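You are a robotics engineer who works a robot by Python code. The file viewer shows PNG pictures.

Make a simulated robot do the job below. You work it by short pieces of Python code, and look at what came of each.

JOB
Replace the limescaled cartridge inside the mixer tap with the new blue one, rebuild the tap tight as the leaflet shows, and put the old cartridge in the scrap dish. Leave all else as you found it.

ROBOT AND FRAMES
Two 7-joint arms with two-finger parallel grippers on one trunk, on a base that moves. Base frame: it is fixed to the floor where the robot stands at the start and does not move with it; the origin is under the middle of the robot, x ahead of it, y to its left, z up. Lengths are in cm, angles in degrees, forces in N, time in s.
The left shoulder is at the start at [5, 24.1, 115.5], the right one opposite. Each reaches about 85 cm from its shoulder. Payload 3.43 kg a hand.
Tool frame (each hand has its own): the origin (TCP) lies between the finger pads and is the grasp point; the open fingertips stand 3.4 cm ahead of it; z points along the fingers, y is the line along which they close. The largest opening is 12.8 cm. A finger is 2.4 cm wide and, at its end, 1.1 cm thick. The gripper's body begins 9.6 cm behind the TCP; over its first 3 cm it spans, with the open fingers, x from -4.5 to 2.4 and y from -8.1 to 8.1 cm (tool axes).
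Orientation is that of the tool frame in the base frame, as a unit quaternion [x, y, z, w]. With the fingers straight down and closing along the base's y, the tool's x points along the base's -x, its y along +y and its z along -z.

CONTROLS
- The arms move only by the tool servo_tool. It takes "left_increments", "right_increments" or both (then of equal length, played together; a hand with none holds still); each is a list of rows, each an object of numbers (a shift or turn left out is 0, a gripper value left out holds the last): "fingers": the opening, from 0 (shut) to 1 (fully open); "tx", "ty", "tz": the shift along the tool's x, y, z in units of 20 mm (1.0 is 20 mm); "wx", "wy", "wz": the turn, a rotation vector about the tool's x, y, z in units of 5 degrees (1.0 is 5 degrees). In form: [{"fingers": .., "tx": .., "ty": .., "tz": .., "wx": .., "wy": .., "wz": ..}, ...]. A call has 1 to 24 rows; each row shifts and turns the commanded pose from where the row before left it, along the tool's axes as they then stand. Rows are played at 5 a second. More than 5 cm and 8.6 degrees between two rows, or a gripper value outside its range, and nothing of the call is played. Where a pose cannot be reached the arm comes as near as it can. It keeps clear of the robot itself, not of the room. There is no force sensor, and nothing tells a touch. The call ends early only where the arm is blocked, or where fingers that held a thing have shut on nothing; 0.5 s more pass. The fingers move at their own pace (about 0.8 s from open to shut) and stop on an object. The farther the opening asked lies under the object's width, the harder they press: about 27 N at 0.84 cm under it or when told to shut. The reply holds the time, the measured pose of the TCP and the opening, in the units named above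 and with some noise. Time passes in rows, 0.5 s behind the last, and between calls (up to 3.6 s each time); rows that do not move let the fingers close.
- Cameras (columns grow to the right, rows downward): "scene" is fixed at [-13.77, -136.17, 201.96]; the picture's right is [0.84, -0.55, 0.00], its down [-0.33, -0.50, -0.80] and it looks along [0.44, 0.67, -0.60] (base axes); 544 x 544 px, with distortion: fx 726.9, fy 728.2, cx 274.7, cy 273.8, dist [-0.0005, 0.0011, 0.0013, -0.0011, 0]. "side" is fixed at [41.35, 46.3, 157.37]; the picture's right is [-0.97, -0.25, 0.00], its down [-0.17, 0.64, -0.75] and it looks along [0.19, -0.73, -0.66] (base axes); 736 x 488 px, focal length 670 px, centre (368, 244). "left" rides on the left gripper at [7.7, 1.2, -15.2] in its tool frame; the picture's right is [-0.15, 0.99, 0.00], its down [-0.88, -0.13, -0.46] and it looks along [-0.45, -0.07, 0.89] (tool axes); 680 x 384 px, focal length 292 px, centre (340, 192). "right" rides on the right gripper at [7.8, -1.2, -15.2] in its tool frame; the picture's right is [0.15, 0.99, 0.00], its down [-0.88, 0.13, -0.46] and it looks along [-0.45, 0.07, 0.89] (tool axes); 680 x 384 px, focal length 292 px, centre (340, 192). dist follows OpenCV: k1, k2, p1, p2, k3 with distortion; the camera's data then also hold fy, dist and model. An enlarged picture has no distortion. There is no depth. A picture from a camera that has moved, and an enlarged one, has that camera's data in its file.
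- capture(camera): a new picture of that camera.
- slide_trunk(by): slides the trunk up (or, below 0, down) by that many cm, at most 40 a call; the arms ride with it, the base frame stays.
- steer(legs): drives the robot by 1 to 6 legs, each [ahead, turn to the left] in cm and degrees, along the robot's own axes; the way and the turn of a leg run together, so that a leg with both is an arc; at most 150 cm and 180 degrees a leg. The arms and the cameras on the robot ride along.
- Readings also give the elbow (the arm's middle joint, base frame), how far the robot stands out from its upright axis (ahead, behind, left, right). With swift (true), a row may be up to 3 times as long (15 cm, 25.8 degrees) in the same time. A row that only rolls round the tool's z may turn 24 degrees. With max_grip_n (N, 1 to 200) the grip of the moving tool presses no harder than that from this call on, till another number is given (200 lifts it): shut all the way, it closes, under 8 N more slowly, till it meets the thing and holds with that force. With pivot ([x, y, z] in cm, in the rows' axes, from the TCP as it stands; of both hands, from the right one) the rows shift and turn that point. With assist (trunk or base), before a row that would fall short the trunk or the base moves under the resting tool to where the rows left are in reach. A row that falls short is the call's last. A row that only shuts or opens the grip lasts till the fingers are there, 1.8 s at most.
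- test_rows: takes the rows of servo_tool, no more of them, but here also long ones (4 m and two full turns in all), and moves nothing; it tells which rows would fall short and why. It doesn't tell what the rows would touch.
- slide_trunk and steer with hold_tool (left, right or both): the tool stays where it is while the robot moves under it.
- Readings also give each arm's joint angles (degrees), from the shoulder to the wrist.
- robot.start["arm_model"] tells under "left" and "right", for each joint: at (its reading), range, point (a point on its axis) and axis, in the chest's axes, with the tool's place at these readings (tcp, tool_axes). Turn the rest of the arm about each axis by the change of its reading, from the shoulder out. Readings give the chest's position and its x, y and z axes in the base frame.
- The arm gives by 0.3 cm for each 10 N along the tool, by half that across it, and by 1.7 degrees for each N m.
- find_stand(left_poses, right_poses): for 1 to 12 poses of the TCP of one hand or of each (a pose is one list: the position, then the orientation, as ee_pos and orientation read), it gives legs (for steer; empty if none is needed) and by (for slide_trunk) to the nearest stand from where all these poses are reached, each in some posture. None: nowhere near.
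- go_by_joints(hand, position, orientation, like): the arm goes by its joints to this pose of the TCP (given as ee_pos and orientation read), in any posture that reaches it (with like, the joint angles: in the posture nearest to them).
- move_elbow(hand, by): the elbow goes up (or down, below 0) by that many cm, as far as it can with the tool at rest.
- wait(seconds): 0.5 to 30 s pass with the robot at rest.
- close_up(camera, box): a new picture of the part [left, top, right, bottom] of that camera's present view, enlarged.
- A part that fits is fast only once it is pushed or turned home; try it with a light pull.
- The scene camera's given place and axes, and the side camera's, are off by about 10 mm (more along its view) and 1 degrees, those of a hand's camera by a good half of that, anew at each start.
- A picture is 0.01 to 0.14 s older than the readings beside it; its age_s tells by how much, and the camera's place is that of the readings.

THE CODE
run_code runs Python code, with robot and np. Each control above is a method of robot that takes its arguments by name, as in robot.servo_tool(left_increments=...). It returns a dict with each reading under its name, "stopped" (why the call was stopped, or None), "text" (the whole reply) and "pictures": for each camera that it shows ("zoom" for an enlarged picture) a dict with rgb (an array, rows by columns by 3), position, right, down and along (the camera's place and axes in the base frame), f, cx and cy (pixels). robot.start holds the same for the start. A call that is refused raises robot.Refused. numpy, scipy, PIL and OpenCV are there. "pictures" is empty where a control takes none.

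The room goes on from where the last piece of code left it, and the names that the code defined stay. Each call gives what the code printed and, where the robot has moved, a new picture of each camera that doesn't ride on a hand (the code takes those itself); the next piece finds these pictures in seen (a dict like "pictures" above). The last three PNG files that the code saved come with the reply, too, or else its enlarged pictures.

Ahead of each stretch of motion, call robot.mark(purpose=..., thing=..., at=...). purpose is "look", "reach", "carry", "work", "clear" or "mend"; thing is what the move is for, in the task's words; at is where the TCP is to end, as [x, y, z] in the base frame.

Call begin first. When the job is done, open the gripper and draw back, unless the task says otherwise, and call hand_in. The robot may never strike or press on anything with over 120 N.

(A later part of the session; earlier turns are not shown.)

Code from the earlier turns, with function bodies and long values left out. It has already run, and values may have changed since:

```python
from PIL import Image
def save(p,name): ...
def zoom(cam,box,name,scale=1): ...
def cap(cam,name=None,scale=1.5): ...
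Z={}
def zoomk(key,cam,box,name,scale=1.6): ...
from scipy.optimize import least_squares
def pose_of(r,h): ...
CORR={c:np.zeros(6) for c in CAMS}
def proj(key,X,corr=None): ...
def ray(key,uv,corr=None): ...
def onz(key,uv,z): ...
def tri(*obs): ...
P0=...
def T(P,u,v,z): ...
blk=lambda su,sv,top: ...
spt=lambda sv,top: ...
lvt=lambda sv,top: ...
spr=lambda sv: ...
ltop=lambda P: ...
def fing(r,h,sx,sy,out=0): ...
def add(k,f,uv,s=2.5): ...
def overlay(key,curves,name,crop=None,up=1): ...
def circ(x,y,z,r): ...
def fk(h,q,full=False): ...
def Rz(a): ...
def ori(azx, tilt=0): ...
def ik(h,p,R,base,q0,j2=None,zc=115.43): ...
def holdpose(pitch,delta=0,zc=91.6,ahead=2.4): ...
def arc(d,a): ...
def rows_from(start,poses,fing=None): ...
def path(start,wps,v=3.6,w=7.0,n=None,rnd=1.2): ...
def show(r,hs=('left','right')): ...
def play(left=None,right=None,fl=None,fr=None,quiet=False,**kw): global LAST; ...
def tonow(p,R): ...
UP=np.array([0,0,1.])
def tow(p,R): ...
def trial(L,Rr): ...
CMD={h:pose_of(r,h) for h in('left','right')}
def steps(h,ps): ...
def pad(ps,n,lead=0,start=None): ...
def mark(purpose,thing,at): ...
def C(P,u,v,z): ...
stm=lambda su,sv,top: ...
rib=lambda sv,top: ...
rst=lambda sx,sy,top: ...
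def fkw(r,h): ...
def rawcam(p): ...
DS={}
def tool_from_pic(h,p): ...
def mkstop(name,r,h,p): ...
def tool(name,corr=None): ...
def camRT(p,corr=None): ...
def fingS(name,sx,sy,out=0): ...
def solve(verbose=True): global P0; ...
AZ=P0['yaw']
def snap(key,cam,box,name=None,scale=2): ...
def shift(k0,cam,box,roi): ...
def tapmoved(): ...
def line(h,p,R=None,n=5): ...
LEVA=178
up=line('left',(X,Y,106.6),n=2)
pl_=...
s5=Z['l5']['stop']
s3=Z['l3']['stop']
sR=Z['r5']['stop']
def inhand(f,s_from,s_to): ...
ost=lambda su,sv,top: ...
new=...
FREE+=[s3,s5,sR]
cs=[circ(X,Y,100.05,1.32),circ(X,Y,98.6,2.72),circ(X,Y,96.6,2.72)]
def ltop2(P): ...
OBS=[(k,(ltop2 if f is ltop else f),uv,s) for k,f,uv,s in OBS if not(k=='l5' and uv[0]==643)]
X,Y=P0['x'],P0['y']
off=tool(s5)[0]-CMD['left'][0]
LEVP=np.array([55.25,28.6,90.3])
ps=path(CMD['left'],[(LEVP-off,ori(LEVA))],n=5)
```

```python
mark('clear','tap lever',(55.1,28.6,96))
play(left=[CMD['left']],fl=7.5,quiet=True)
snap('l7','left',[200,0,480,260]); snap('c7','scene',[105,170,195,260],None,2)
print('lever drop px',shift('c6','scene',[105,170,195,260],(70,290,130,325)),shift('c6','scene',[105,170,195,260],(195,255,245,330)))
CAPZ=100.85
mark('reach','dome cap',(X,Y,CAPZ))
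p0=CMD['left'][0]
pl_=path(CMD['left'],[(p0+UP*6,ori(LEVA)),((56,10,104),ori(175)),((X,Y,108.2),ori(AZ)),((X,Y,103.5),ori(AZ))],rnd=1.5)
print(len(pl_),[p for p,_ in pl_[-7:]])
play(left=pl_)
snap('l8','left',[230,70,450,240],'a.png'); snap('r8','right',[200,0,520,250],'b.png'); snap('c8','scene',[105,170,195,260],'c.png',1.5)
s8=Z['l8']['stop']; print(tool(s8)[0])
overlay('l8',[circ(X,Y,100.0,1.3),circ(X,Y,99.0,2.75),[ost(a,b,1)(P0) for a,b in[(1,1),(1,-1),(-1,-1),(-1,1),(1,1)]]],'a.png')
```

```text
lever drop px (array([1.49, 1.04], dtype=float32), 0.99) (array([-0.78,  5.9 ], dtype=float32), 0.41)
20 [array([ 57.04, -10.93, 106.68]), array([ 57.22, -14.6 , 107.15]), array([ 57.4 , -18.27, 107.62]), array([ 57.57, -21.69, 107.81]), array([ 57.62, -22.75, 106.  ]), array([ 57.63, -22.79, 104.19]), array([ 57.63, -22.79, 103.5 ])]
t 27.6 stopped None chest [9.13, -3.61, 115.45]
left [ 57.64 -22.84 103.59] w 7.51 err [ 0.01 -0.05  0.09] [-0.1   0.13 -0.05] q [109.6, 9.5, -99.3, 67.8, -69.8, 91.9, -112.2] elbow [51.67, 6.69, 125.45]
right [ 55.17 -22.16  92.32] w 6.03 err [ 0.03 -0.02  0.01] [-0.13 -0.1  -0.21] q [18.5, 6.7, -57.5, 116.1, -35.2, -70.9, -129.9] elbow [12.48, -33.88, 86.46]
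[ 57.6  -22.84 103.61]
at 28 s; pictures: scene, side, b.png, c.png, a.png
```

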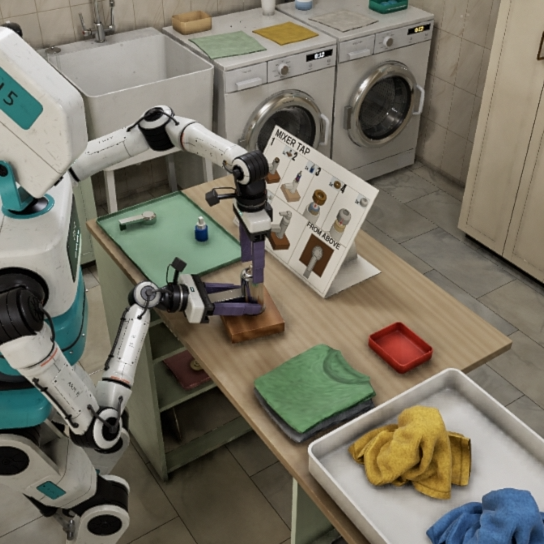

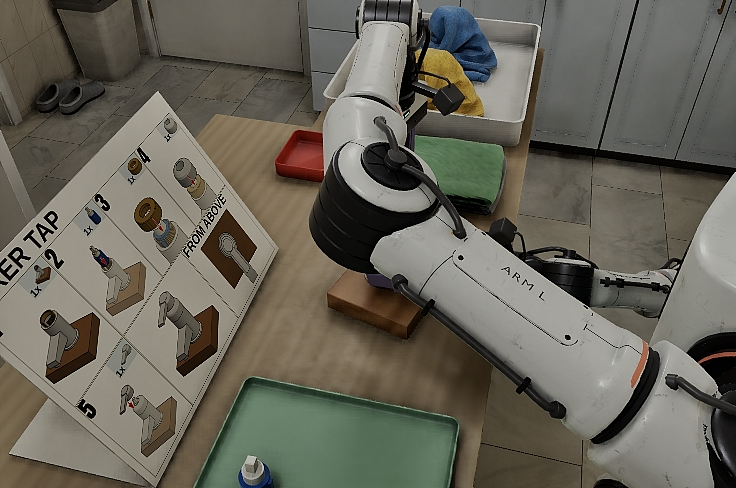

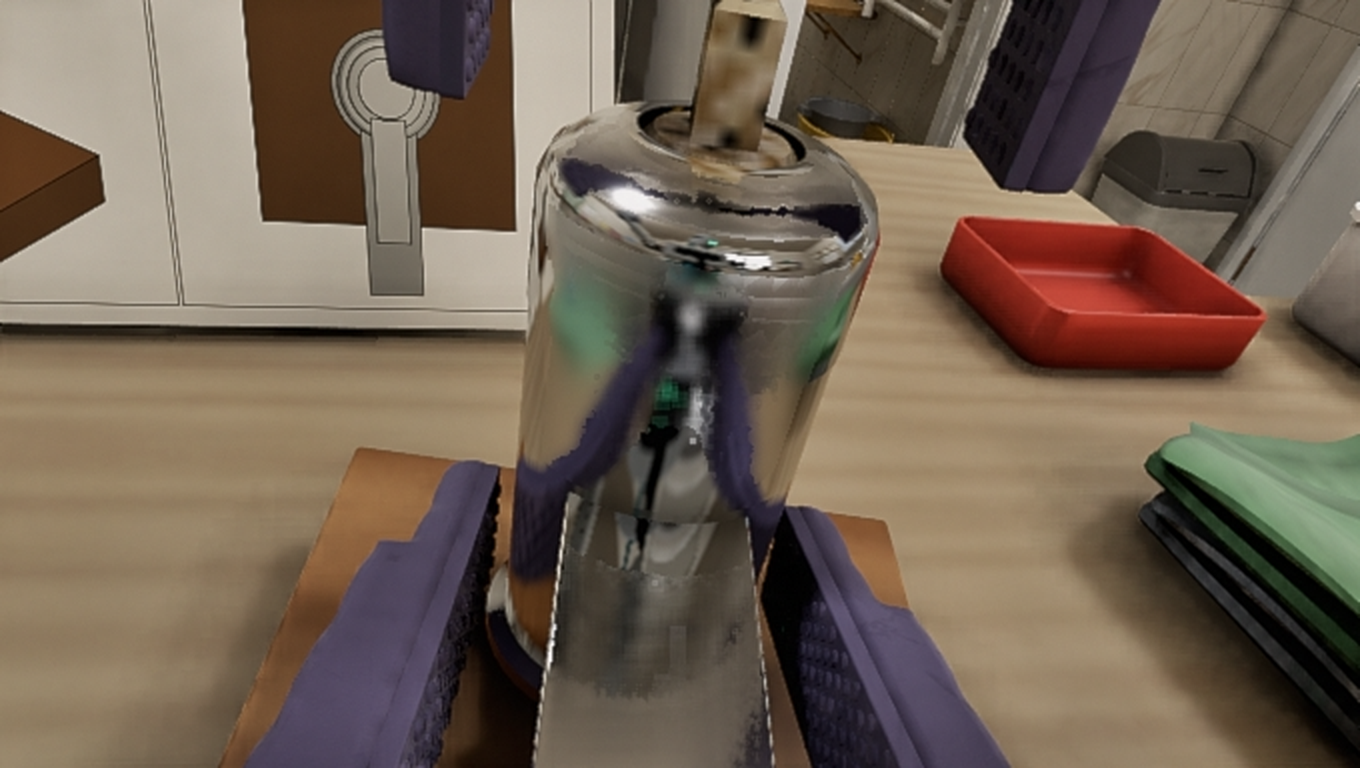

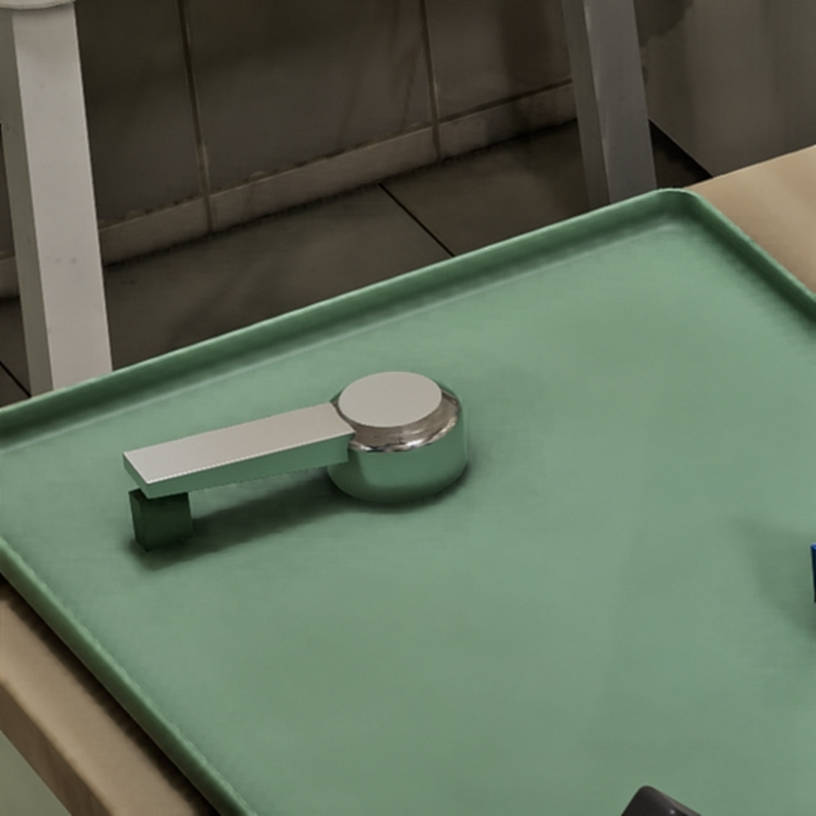

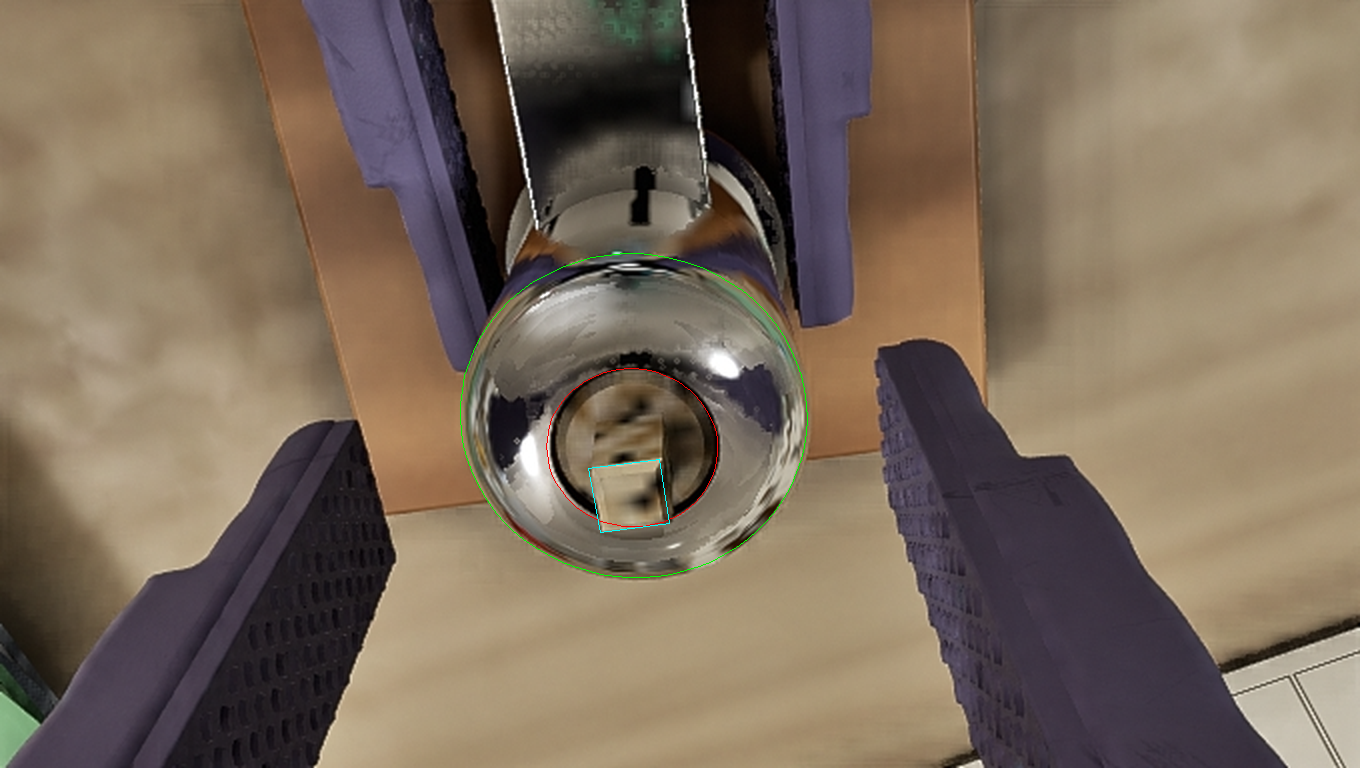

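```python
tapmoved()
ps=path(CMD['left'],[((X,Y+0.03,CAPZ-0.1),ori(AZ))],n=5); ps+=[ps[-1]]
play(left=ps,fl=[7]*5+[0])
snap('l9','left',[230,70,450,240]); snap('r9','right',[200,0,520,250],'a.png',1.5); s9=Z['l9']['stop']; print(tool(s9)[0])
mark('work','dome cap',(X,Y,CAPZ+5.5))
play(left=line('left',CMD['left'][0]+UP*1.4,n=6))
snap('l10','left',[230,70,450,240],'c.png',1.5); snap('r10','right',[200,0,520,250],'b.png',1.5); print(tool(Z['l10']['stop'])[0]); tapmoved()
```

```text
block shift px: side (array([-0.84,  0.73], dtype=float32), 0.992) scene (array([-1.36, -0.15], dtype=float32), 0.986)
t 30.2 stopped None chest [9.13, -3.6, 115.45]
left [ 57.71 -22.84 100.82] w 5.29 err [ 0.08 -0.08  0.07] [-0.1   0.13 -0.05] q [107.2, 10.2, -100.4, 70.0, -71.6, 89.1, -111.3] elbow [52.18, 6.78, 124.19]
right [ 55.17 -22.15  92.32] w 6.03 err [ 0.03 -0.01  0.01] [-0.11 -0.1  -0.05] q [18.5, 6.7, -57.5, 116.1, -35.1, -70.9, -129.9] elbow [12.48, -33.88, 86.46]
[ 57.67 -22.79 100.78]
t 31.9 stopped None chest [9.13, -3.61, 115.45]
left [ 57.62 -22.78 102.24] w 5.29 err [-0.01 -0.02  0.09] [-0.1   0.13 -0.05] q [108.2, 10.2, -99.7, 69.3, -71.0, 90.5, -111.6] elbow [51.82, 6.95, 124.87]
right [ 55.17 -22.15  92.32] w 6.03 err [ 0.03 -0.01  0.01] [-0.11 -0.1  -0.05] q [18.5, 6.7, -57.5, 116.1, -35.1, -70.9, -129.9] elbow [12.48, -33.88, 86.46]
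[ 57.65 -22.71 102.13]
block shift px: side (array([-1.14,  1.12], dtype=float32), 0.991) scene (array([-1.41, -0.34], dtype=float32), 0.984)
at 32 s; pictures: scene, side, a.png, c.png, b.png
```

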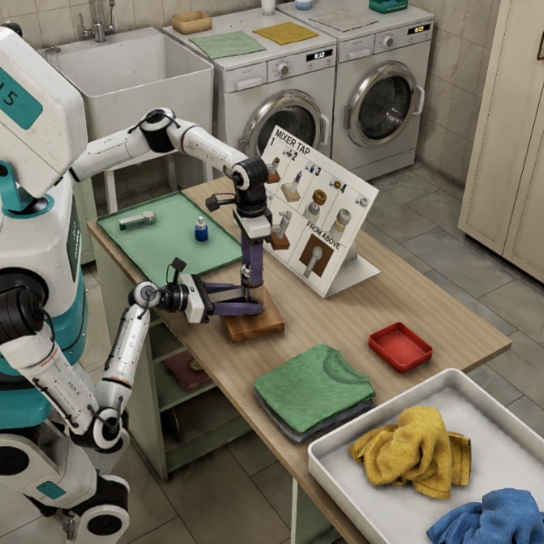

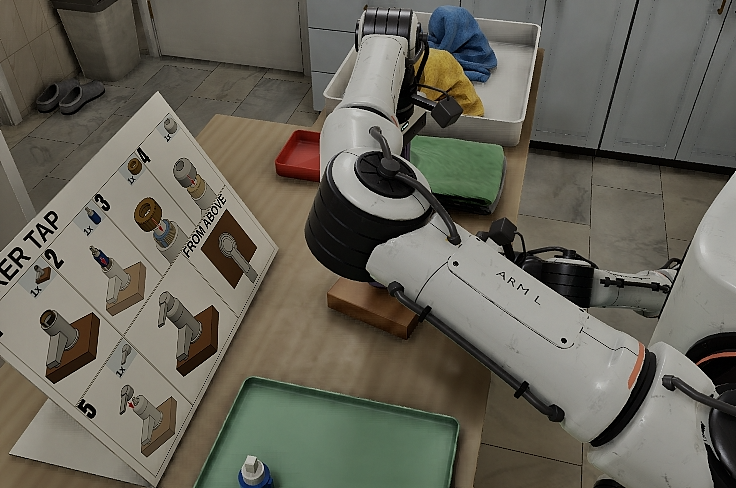

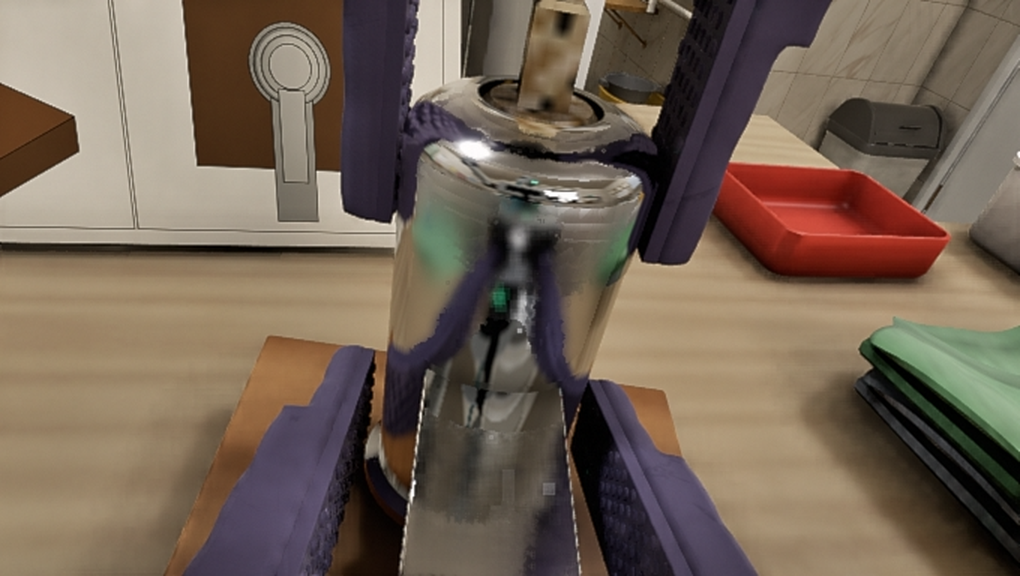

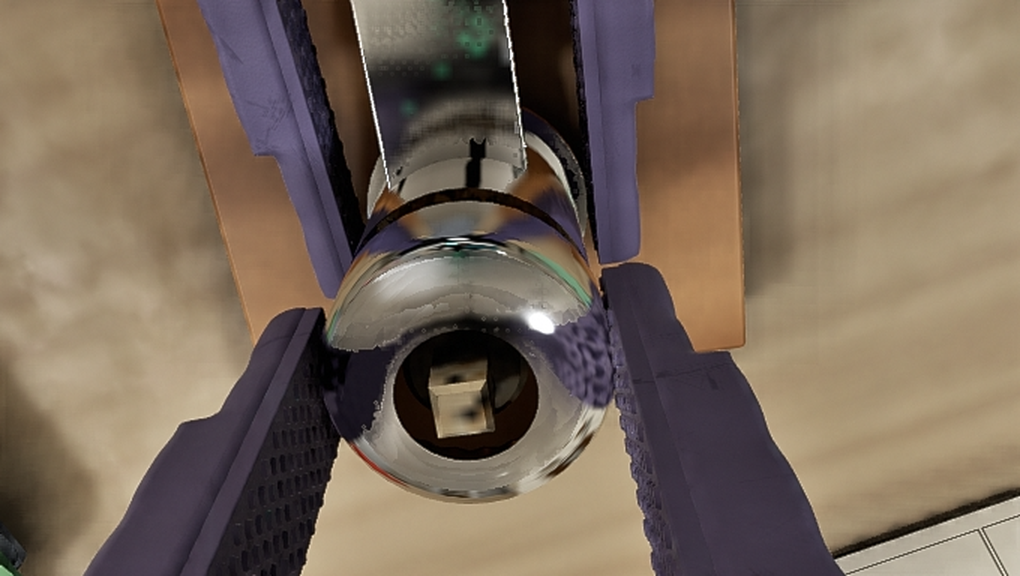

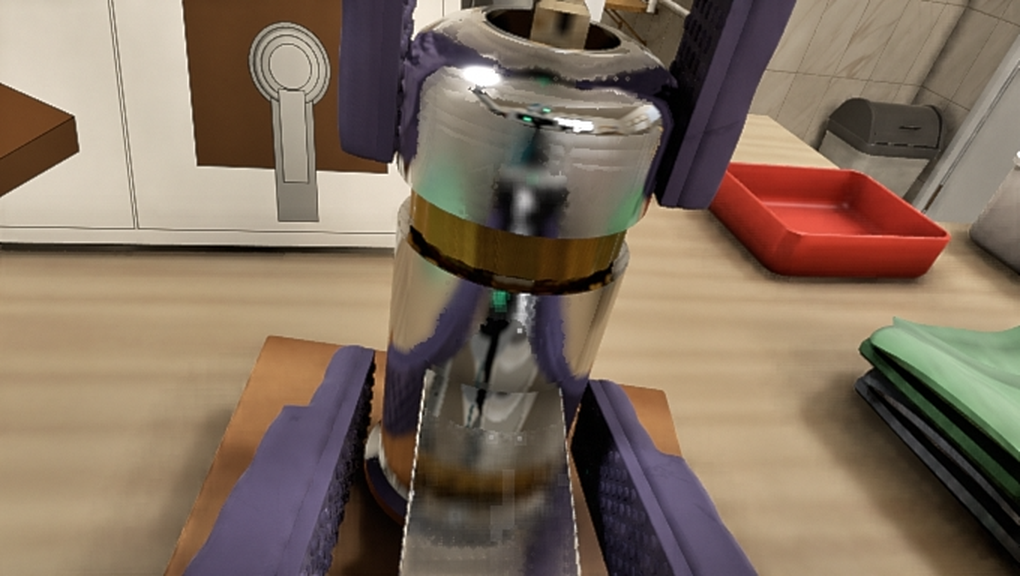

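```python
CAPP=np.array([50.0,5.5,90.12]); CAPA=172
mark('carry','dome cap',CAPP)
p0=CMD['left'][0]
up=line('left',(p0[0],p0[1],104.6),n=3)
pl_=up+path(up[-1],[((p0[0],p0[1],108.5),ori(AZ)),((54,-8,105.5),ori(169)),(CAPP+UP*6,ori(CAPA)),(CAPP+UP*0.8,ori(CAPA))],rnd=1.3)
pl_+=[(CAPP+UP*d,ori(CAPA)) for d in(.4,.15,0)]
print(len(pl_),steps('left',pl_),[p for p,_ in pl_[:7]])
play(left=pl_)
snap('l11','left',[230,70,450,240],'a.png',1.5); print(tool(Z['l11']['stop'])[0])
snap('r11','right',[280,10,450,170],'b.png',2); snap('c11','scene',[140,200,230,290],'c.png',1.5)
```

```text
20 (np.float64(3.6896191336366746), np.float64(0.7883930404403902)) [array([ 57.63, -22.76, 102.97]), array([ 57.63, -22.76, 103.78]), array([ 57.63, -22.76, 104.6 ]), array([ 57.63, -22.76, 105.52]), array([ 57.58, -22.57, 107.45]), array([ 57.03, -20.32, 108.  ]), array([ 56.16, -16.81, 107.29])]
t 36.4 stopped None chest [9.1, -3.51, 115.25]
left [49.97  5.37 90.08] w 5.29 err [-0.03 -0.13 -0.04] [ 0.11 -0.12 -0.38] q [106.3, 65.6, -111.8, 132.6, -90.0, 80.5, -97.5] elbow [48.36, 35.23, 118.85]
right [ 55.17 -22.16  92.33] w 6.03 err [ 0.03 -0.02  0.02] [-0.06  0.05  0.11] q [18.5, 6.8, -57.4, 116.3, -34.9, -70.9, -130.1] elbow [12.42, -33.9, 86.21]
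[49.97  5.43 90.06]
at 36 s; pictures: scene, side, a.png, b.png, c.png
```

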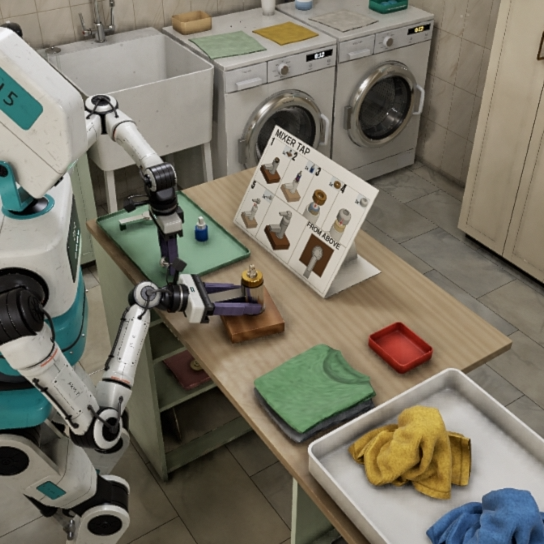

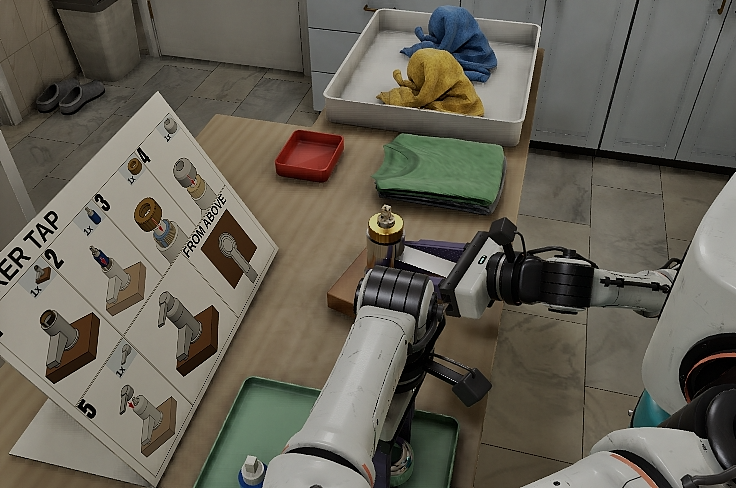

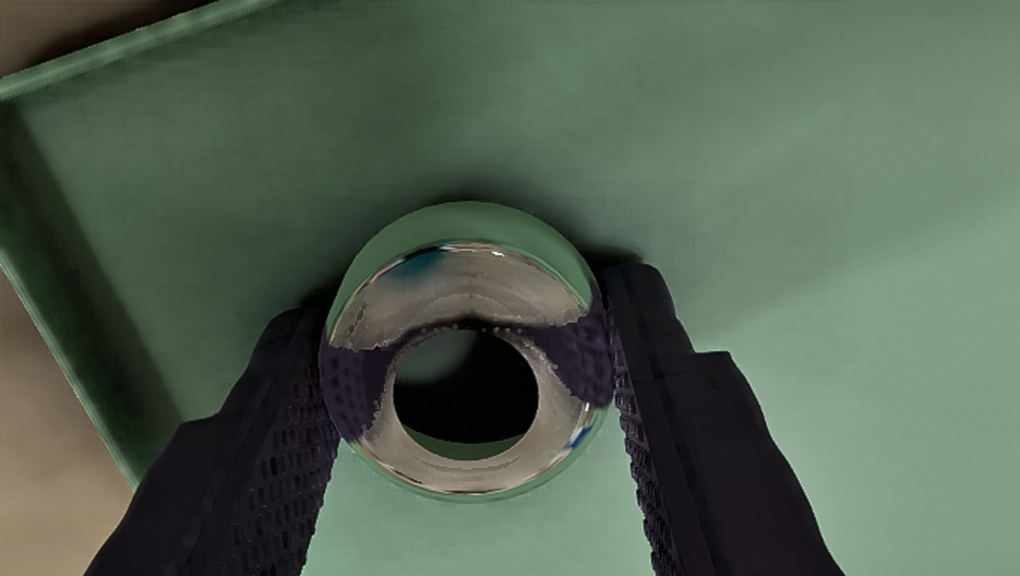

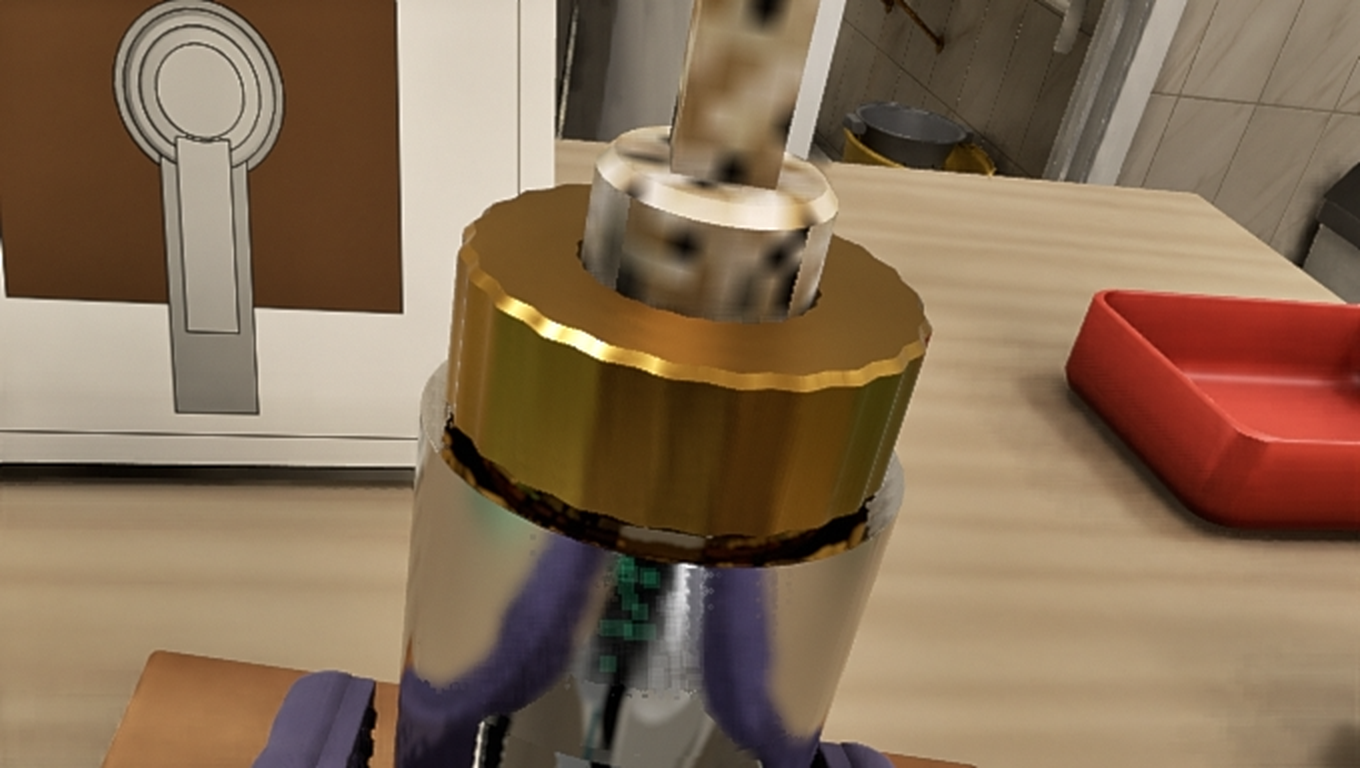

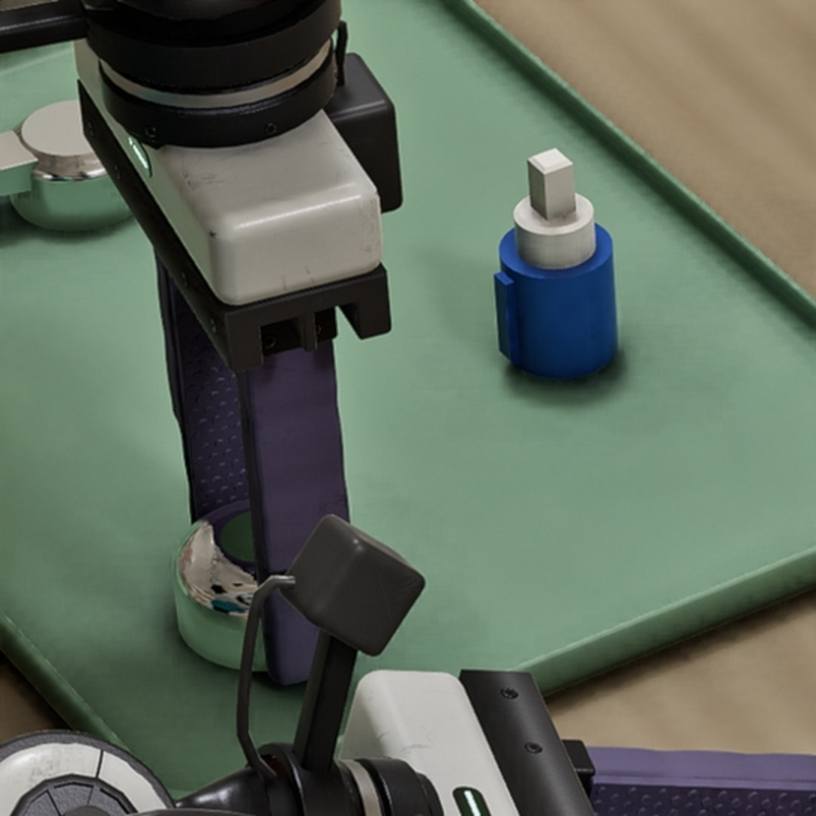

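```python
snap('s11','side',[340,195,430,277]); snap('c11t','scene',[205,245,295,335]); snap('r11w','right',[200,0,520,250])
def refine(stop,obs,sig=0.06):
    def res(x):
        C_=dict(CORR); C_[stop]=x
        return np.concatenate([(proj(k,Xw,C_)-uv)/s for k,Xw,uv,s in obs]+[x/sig])
    s=least_squares(res,DS[stop]); DS[stop]=s.x; print('refined',stop,s.x,'res',np.round(s.fun[:-6],1))
# the right camera rides with the tap it holds: reuse its fitted stop
for k in('r8','r9','r10','r11','r11w'): Z[k]['stop']=sR
cs=[circ(X,Y,99.0,2.33),circ(X,Y,97.2,2.4),circ(X,Y,97.1,2.7),circ(X,Y,99.85,1.2),circ(X,Y,99.0,1.28)]
overlay('r11',cs,'a.png',[380,80,980,620],1.7); overlay('s11',cs,'b.png',[480,60,1060,700],1.5)
```

```text
at 36 s; pictures: a.png, b.png
```

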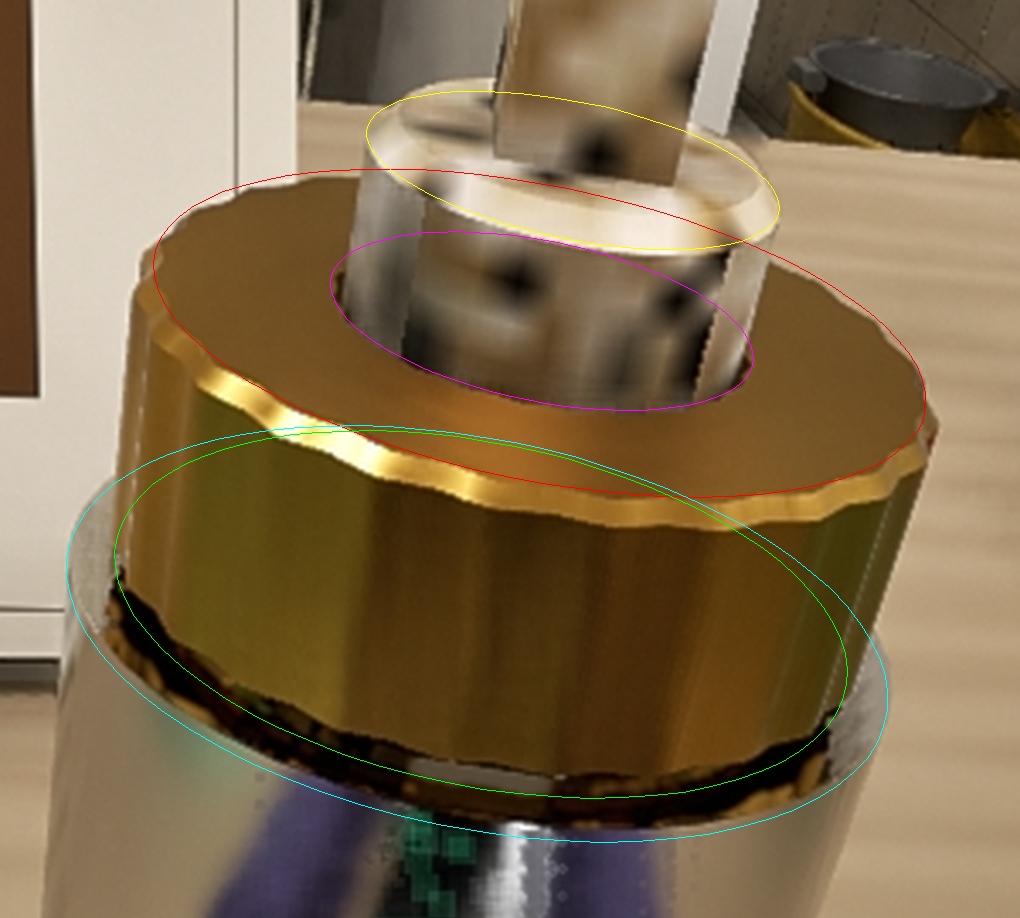

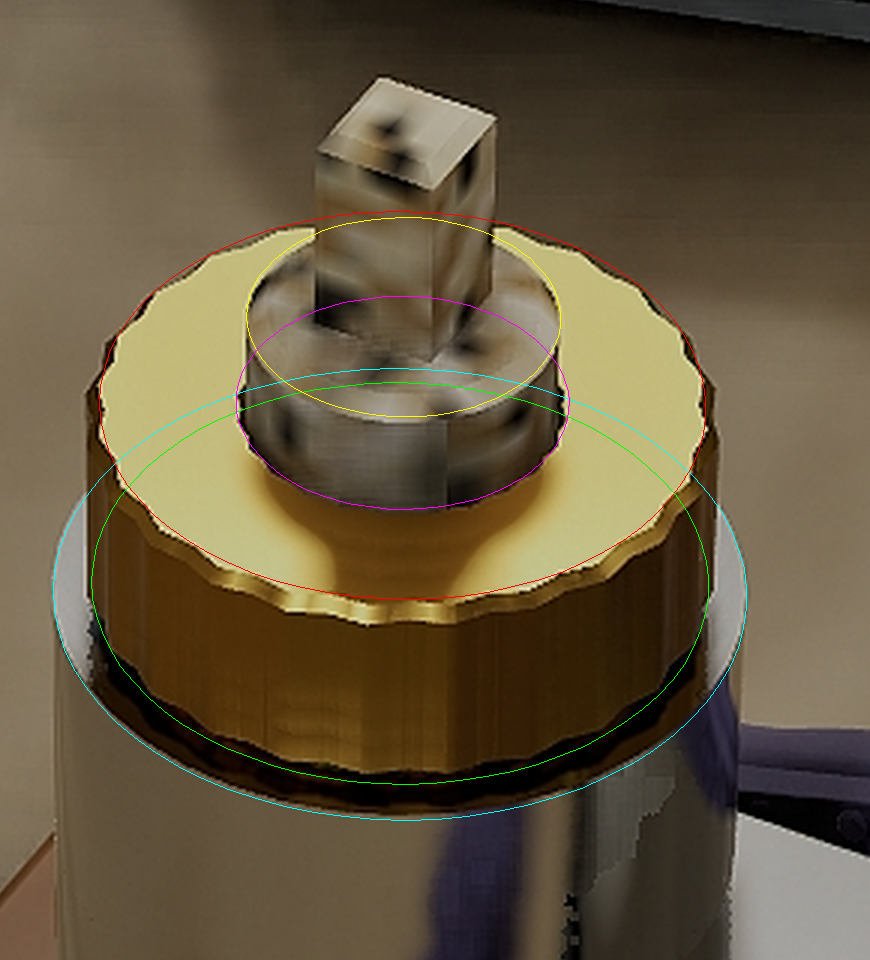

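```python
mark('clear','dome cap',CAPP+UP*6)
play(left=[CMD['left']],fl=7.6,quiet=True)
snap('l12','left',[230,70,450,240])
NUTZ=100.85; A0=113
mark('reach','brass nut',(X,Y,NUTZ))
p0=CMD['left'][0]
pl_=path(CMD['left'],[(p0+UP*5.5,ori(CAPA)),((54,-8,105),ori(142)),((X,Y,107.6),ori(A0+4)),((X,Y,NUTZ),ori(A0))],rnd=1.5,n=18)
print(steps('left',pl_),[p for p,_ in pl_[-8:]])
t=robot.test_rows(left_increments=rows_from(CMD['left'],pl_))['text']; print(t)
if t.startswith('every'):
    play(left=pl_)
    snap('l13','left',[230,70,450,240]); snap('r13','right',[200,0,520,250],'b.png',1.5); print(tool(Z['l13']['stop'])[0])
    overlay('l13',[circ(X,Y,99.0,2.33),[ost(a,b,1)(P0) for a,b in[(1,1),(1,-1),(-1,-1),(-1,1),(1,1)]]],'a.png')
```

```text
(np.float64(2.9255382738456457), np.float64(5.187595748239197)) [array([ 55.43, -13.85, 106.03]), array([ 56.12, -16.65, 106.52]), array([ 56.81, -19.45, 107.01]), array([ 57.41, -21.92, 107.11]), array([ 57.62, -22.76, 105.21]), array([ 57.63, -22.79, 102.86]), array([ 57.63, -22.79, 101.4 ]), array([ 57.63, -22.79, 100.85])]
every row is in reach
t 41.2 stopped None chest [9.12, -3.58, 115.58]
left [ 57.6  -22.78 100.77] w 7.62 err [-0.03  0.01 -0.08] [0.16 0.03 0.16] q [104.5, 10.4, -96.0, 70.1, -75.5, 91.8, -162.7] elbow [52.31, 6.74, 123.27]
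right [ 55.17 -22.15  92.32] w 6.03 err [ 0.03 -0.01  0.01] [-0.09  0.06 -0.05] q [18.4, 6.8, -57.5, 116.0, -35.2, -70.8, -129.8] elbow [12.47, -33.88, 86.33]
[ 57.52 -22.8  100.79]
at 41 s; pictures: scene, side, b.png, a.png
```

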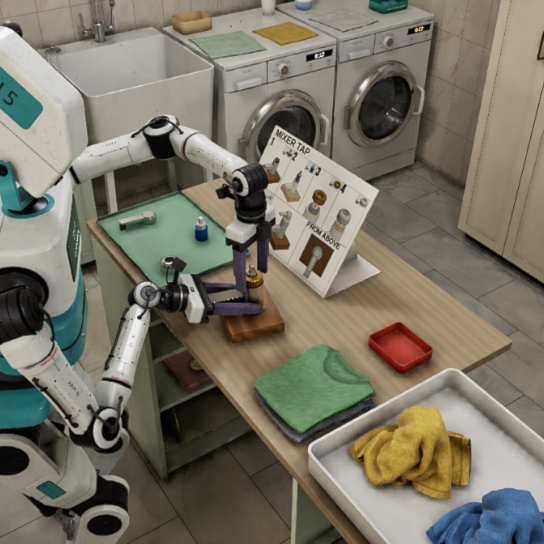

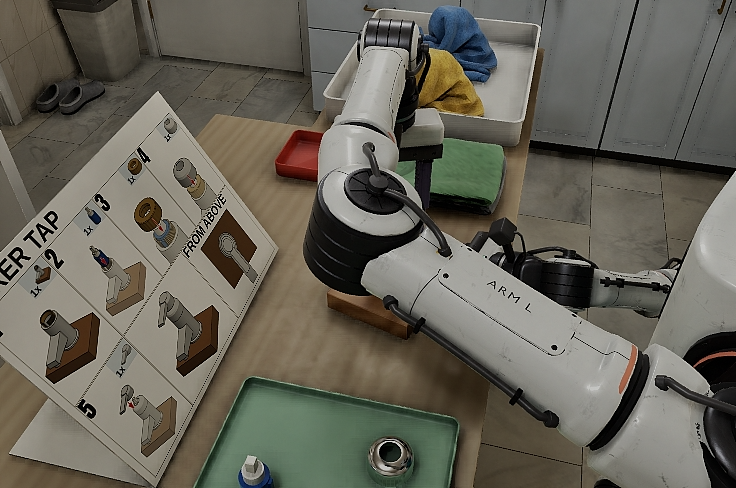

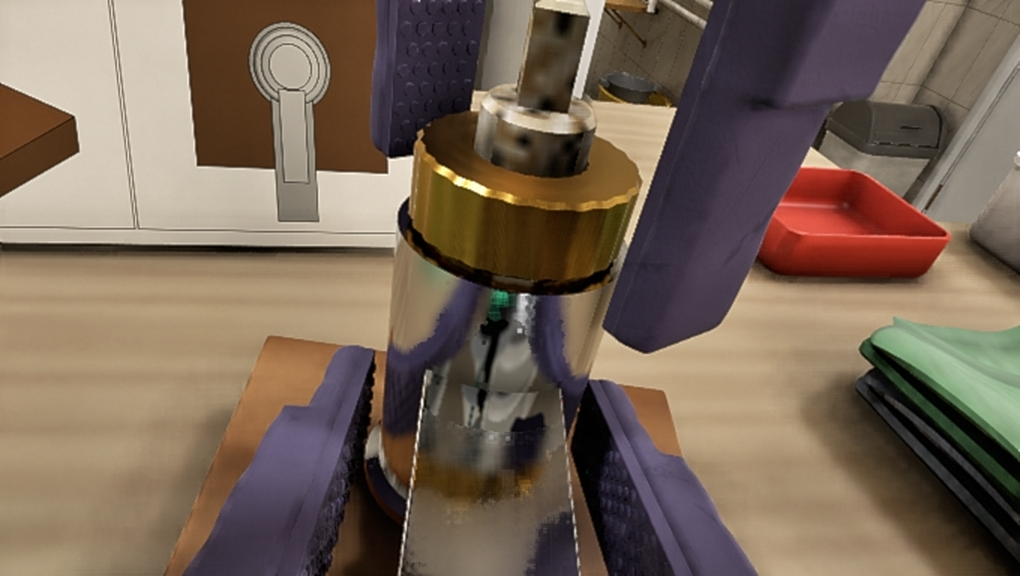

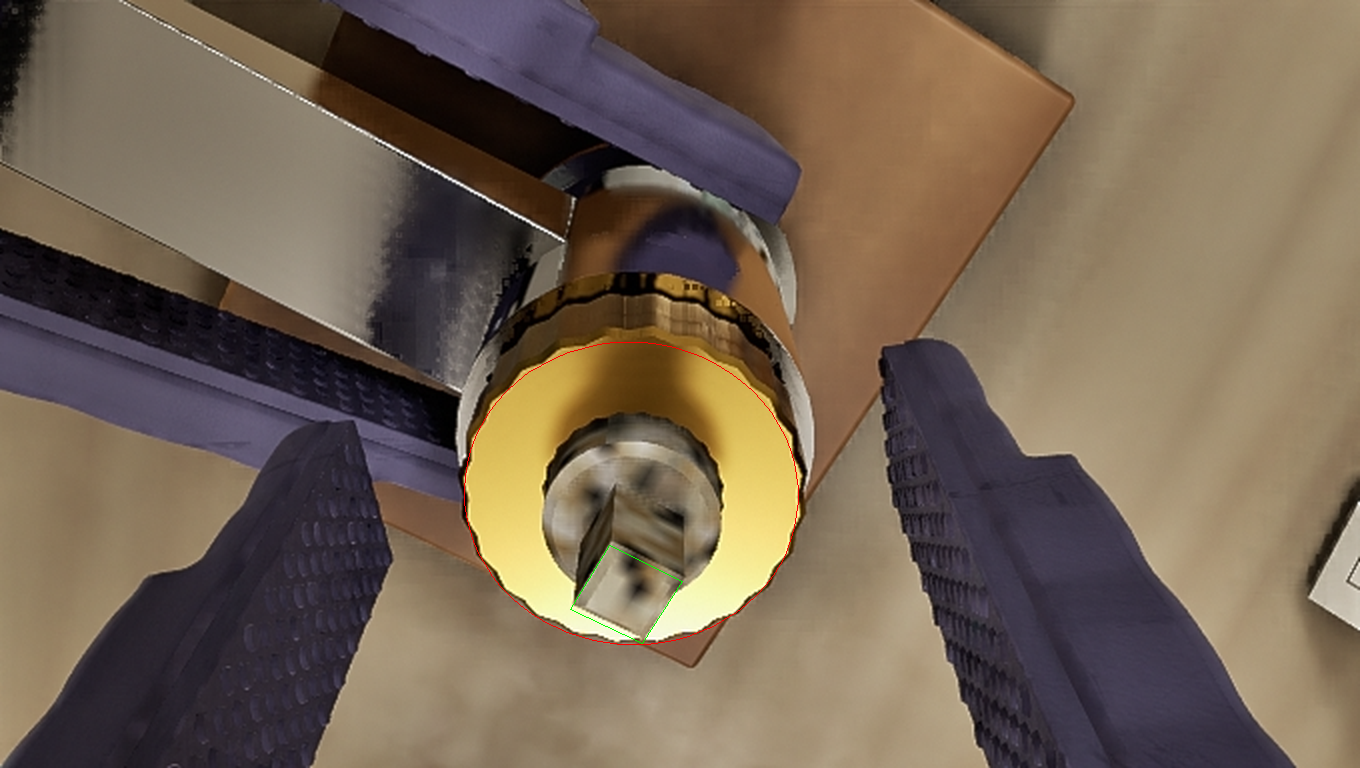

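```python
NP=np.array([X+0.04,Y,NUTZ+0.03])
play(left=[(NP,ori(A0))]*2,fl=[6,0])
snap('l14','left',[230,70,450,240]); print(tool(Z['l14']['stop'])[0])
mark('work','brass nut',NP+UP*0.5)
play(left=[(NP+UP*0.1*a/35,ori(A0+a)) for a in(2,5,9,14,20,27,35)])
snap('l15','left',[230,70,450,240],'a.png',1.5); snap('r15','right',[280,10,450,170],'b.png',1.5); print(tool(Z['l15']['stop'])[0]); tapmoved()
def pair(k1,k2,crop,name,up=2):
    ims=[Image.fromarray(np.asarray(Z[k]['rgb']).astype('uint8')).crop(crop) for k in(k1,k2)]
    w,h=ims[0].size; o=Image.new('RGB',(2*w*up,h*up))
    for i,im in enumerate(ims): o.paste(im.resize((w*up,h*up),Image.LANCZOS),(i*w*up,0))
    o.save(name)
pair('l14','l15',(210,120,430,340),'c.png',3)
```

```text
t 42.7 stopped None chest [9.13, -3.56, 115.58]
left [ 57.64 -22.83 100.82] w 4.82 err [-0.03 -0.04 -0.06] [ 0.19 -0.13 -0.16] q [104.4, 10.3, -96.0, 69.8, -75.6, 91.9, -163.2] elbow [52.57, 6.78, 123.03]
right [ 55.17 -22.14  92.33] w 6.03 err [0.03 0.   0.02] [-0.09  0.06 -0.05] q [18.4, 6.8, -57.5, 116.1, -35.1, -70.8, -129.8] elbow [12.42, -33.82, 86.39]
[ 57.61 -22.87 100.85]
t 44.5 stopped None chest [9.16, -3.57, 115.58]
left [ 57.68 -22.81 100.83] w 4.82 err [ 0.01 -0.02 -0.15] [ 0.14  0.08 -0.16] q [106.2, 10.1, -99.0, 69.6, -72.9, 90.3, -128.8] elbow [52.27, 6.9, 123.9]
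right [ 55.17 -22.14  92.32] w 6.03 err [0.03 0.   0.01] [-0.11 -0.1  -0.05] q [18.4, 6.8, -57.5, 116.1, -35.2, -70.8, -129.8] elbow [12.42, -33.82, 86.39]
[ 57.66 -22.79 100.82]
block shift px: side (array([-1.53,  1.6 ], dtype=float32), 0.979) scene (array([-2.  , -0.51], dtype=float32), 0.985)
at 44 s; pictures: scene, side, a.png, b.png, c.png
```

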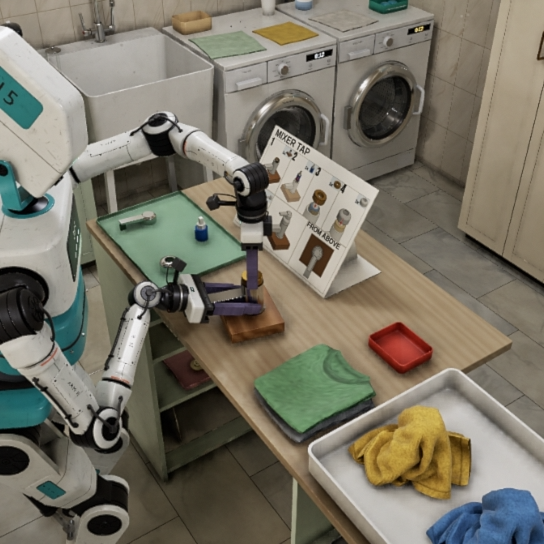

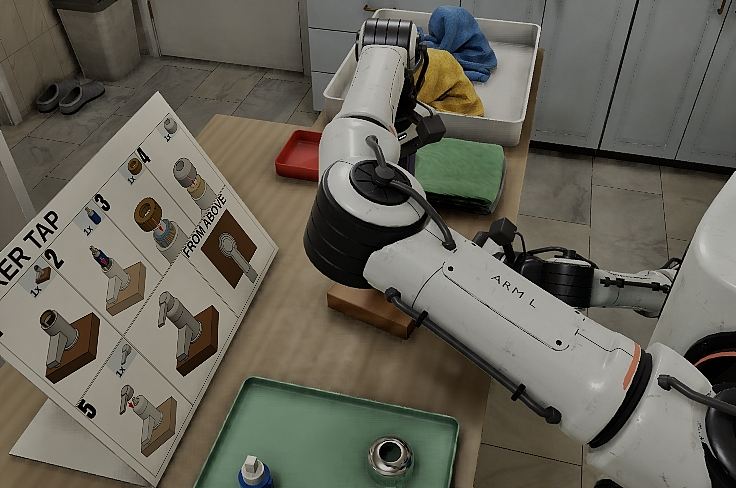

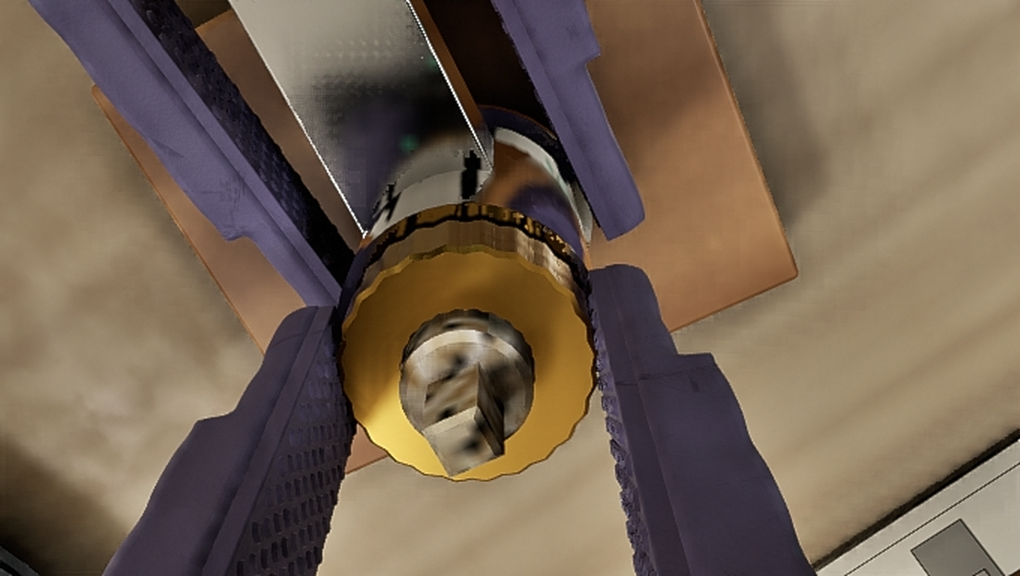

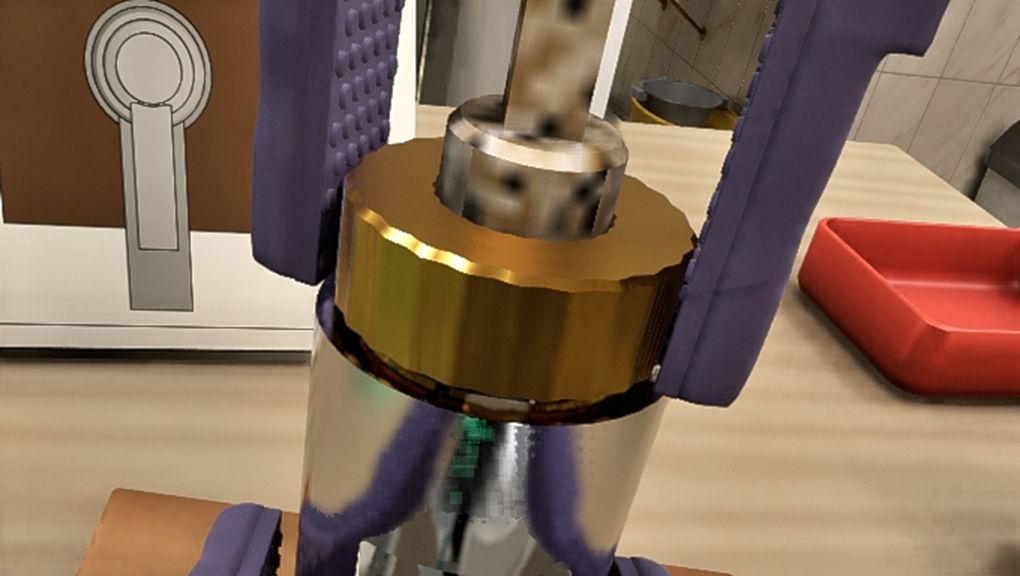

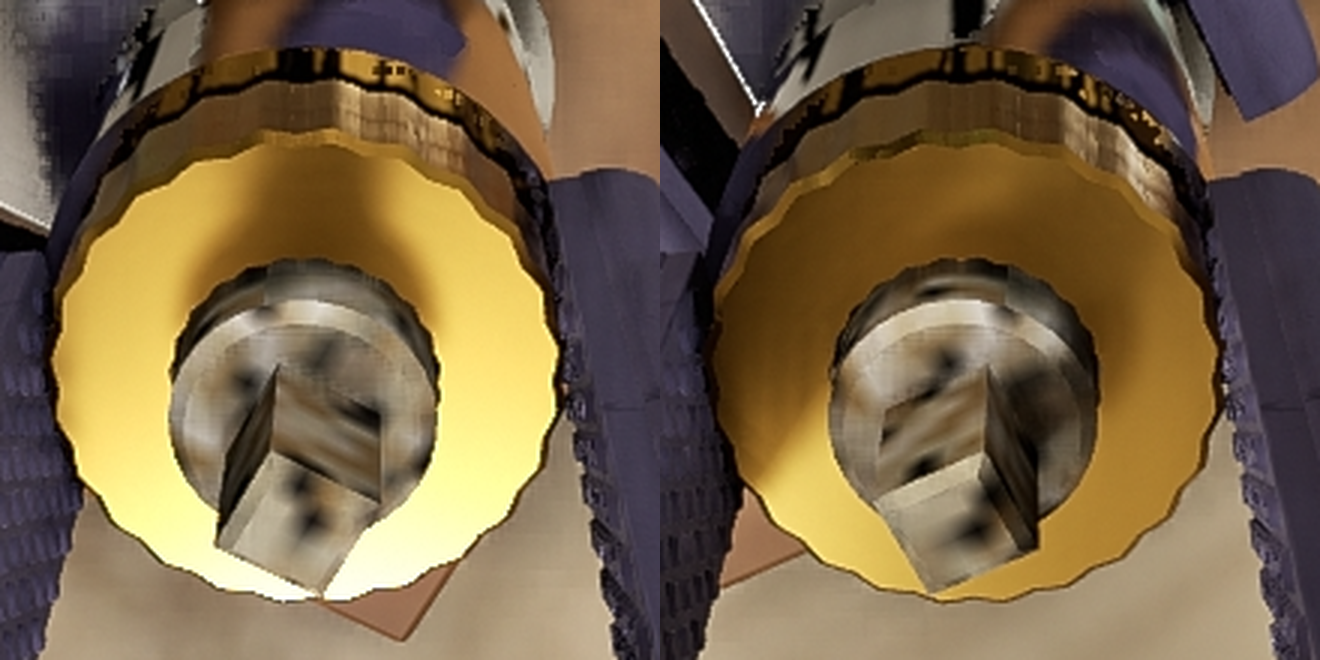

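```python
def roll(a0,a1,dz0=0,dz1=0,step=20):
    p=CMD['left'][0].copy(); s=np.sign(a1-a0); ps=[(p+UP*dz0,ori(a0+8*s))]
    m=int(np.ceil((abs(a1-a0)-15)/step))
    for a in np.linspace(a0+8*s,a1-7*s,m+1)[1:]: ps.append((p+UP*dz0,ori(a)))
    ps.append((p+UP*(dz0+dz1),ori(a1))); return ps
ps=roll(148,346,0.05,0.05)
t=robot.test_rows(left_increments=rows_from(CMD['left'],ps))['text']; print(t)
play(left=ps)
snap('l16','left',[230,70,450,240],'a.png',1.5); snap('r16','right',[280,10,450,170],None,2); Z['r16']['stop']=sR; print(tool(Z['l16']['stop'])[0],CMD['left'][0]); tapmoved()
overlay('r16',[circ(X,Y,99.0,2.33),circ(X,Y,99.2,2.33),circ(X,Y,99.85,1.2)],'b.png',[380,80,980,620],1.7)
```

```text
every row is in reach
t 47.2 stopped None chest [9.08, -3.52, 115.28]
left [ 57.78 -22.74 101.04] w 4.82 err [ 0.11  0.05 -0.04] [ 0.06  0.46 -0.14] q [118.5, 5.8, -119.6, 69.2, -53.0, 78.8, 62.9] elbow [49.74, 5.29, 129.37]
right [ 55.19 -22.16  92.35] w 6.03 err [ 0.05 -0.02  0.04] [-0.11 -0.1  -0.05] q [18.5, 6.8, -57.4, 116.2, -34.9, -70.8, -129.9] elbow [12.64, -34.05, 86.35]
[ 57.61 -22.8  100.88] [ 57.67 -22.79 101.08]
block shift px: side (array([-1.3 ,  0.11], dtype=float32), 0.991) scene (array([-1.57, -0.79], dtype=float32), 0.989)
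at 47 s; pictures: scene, side, a.png, b.png
```

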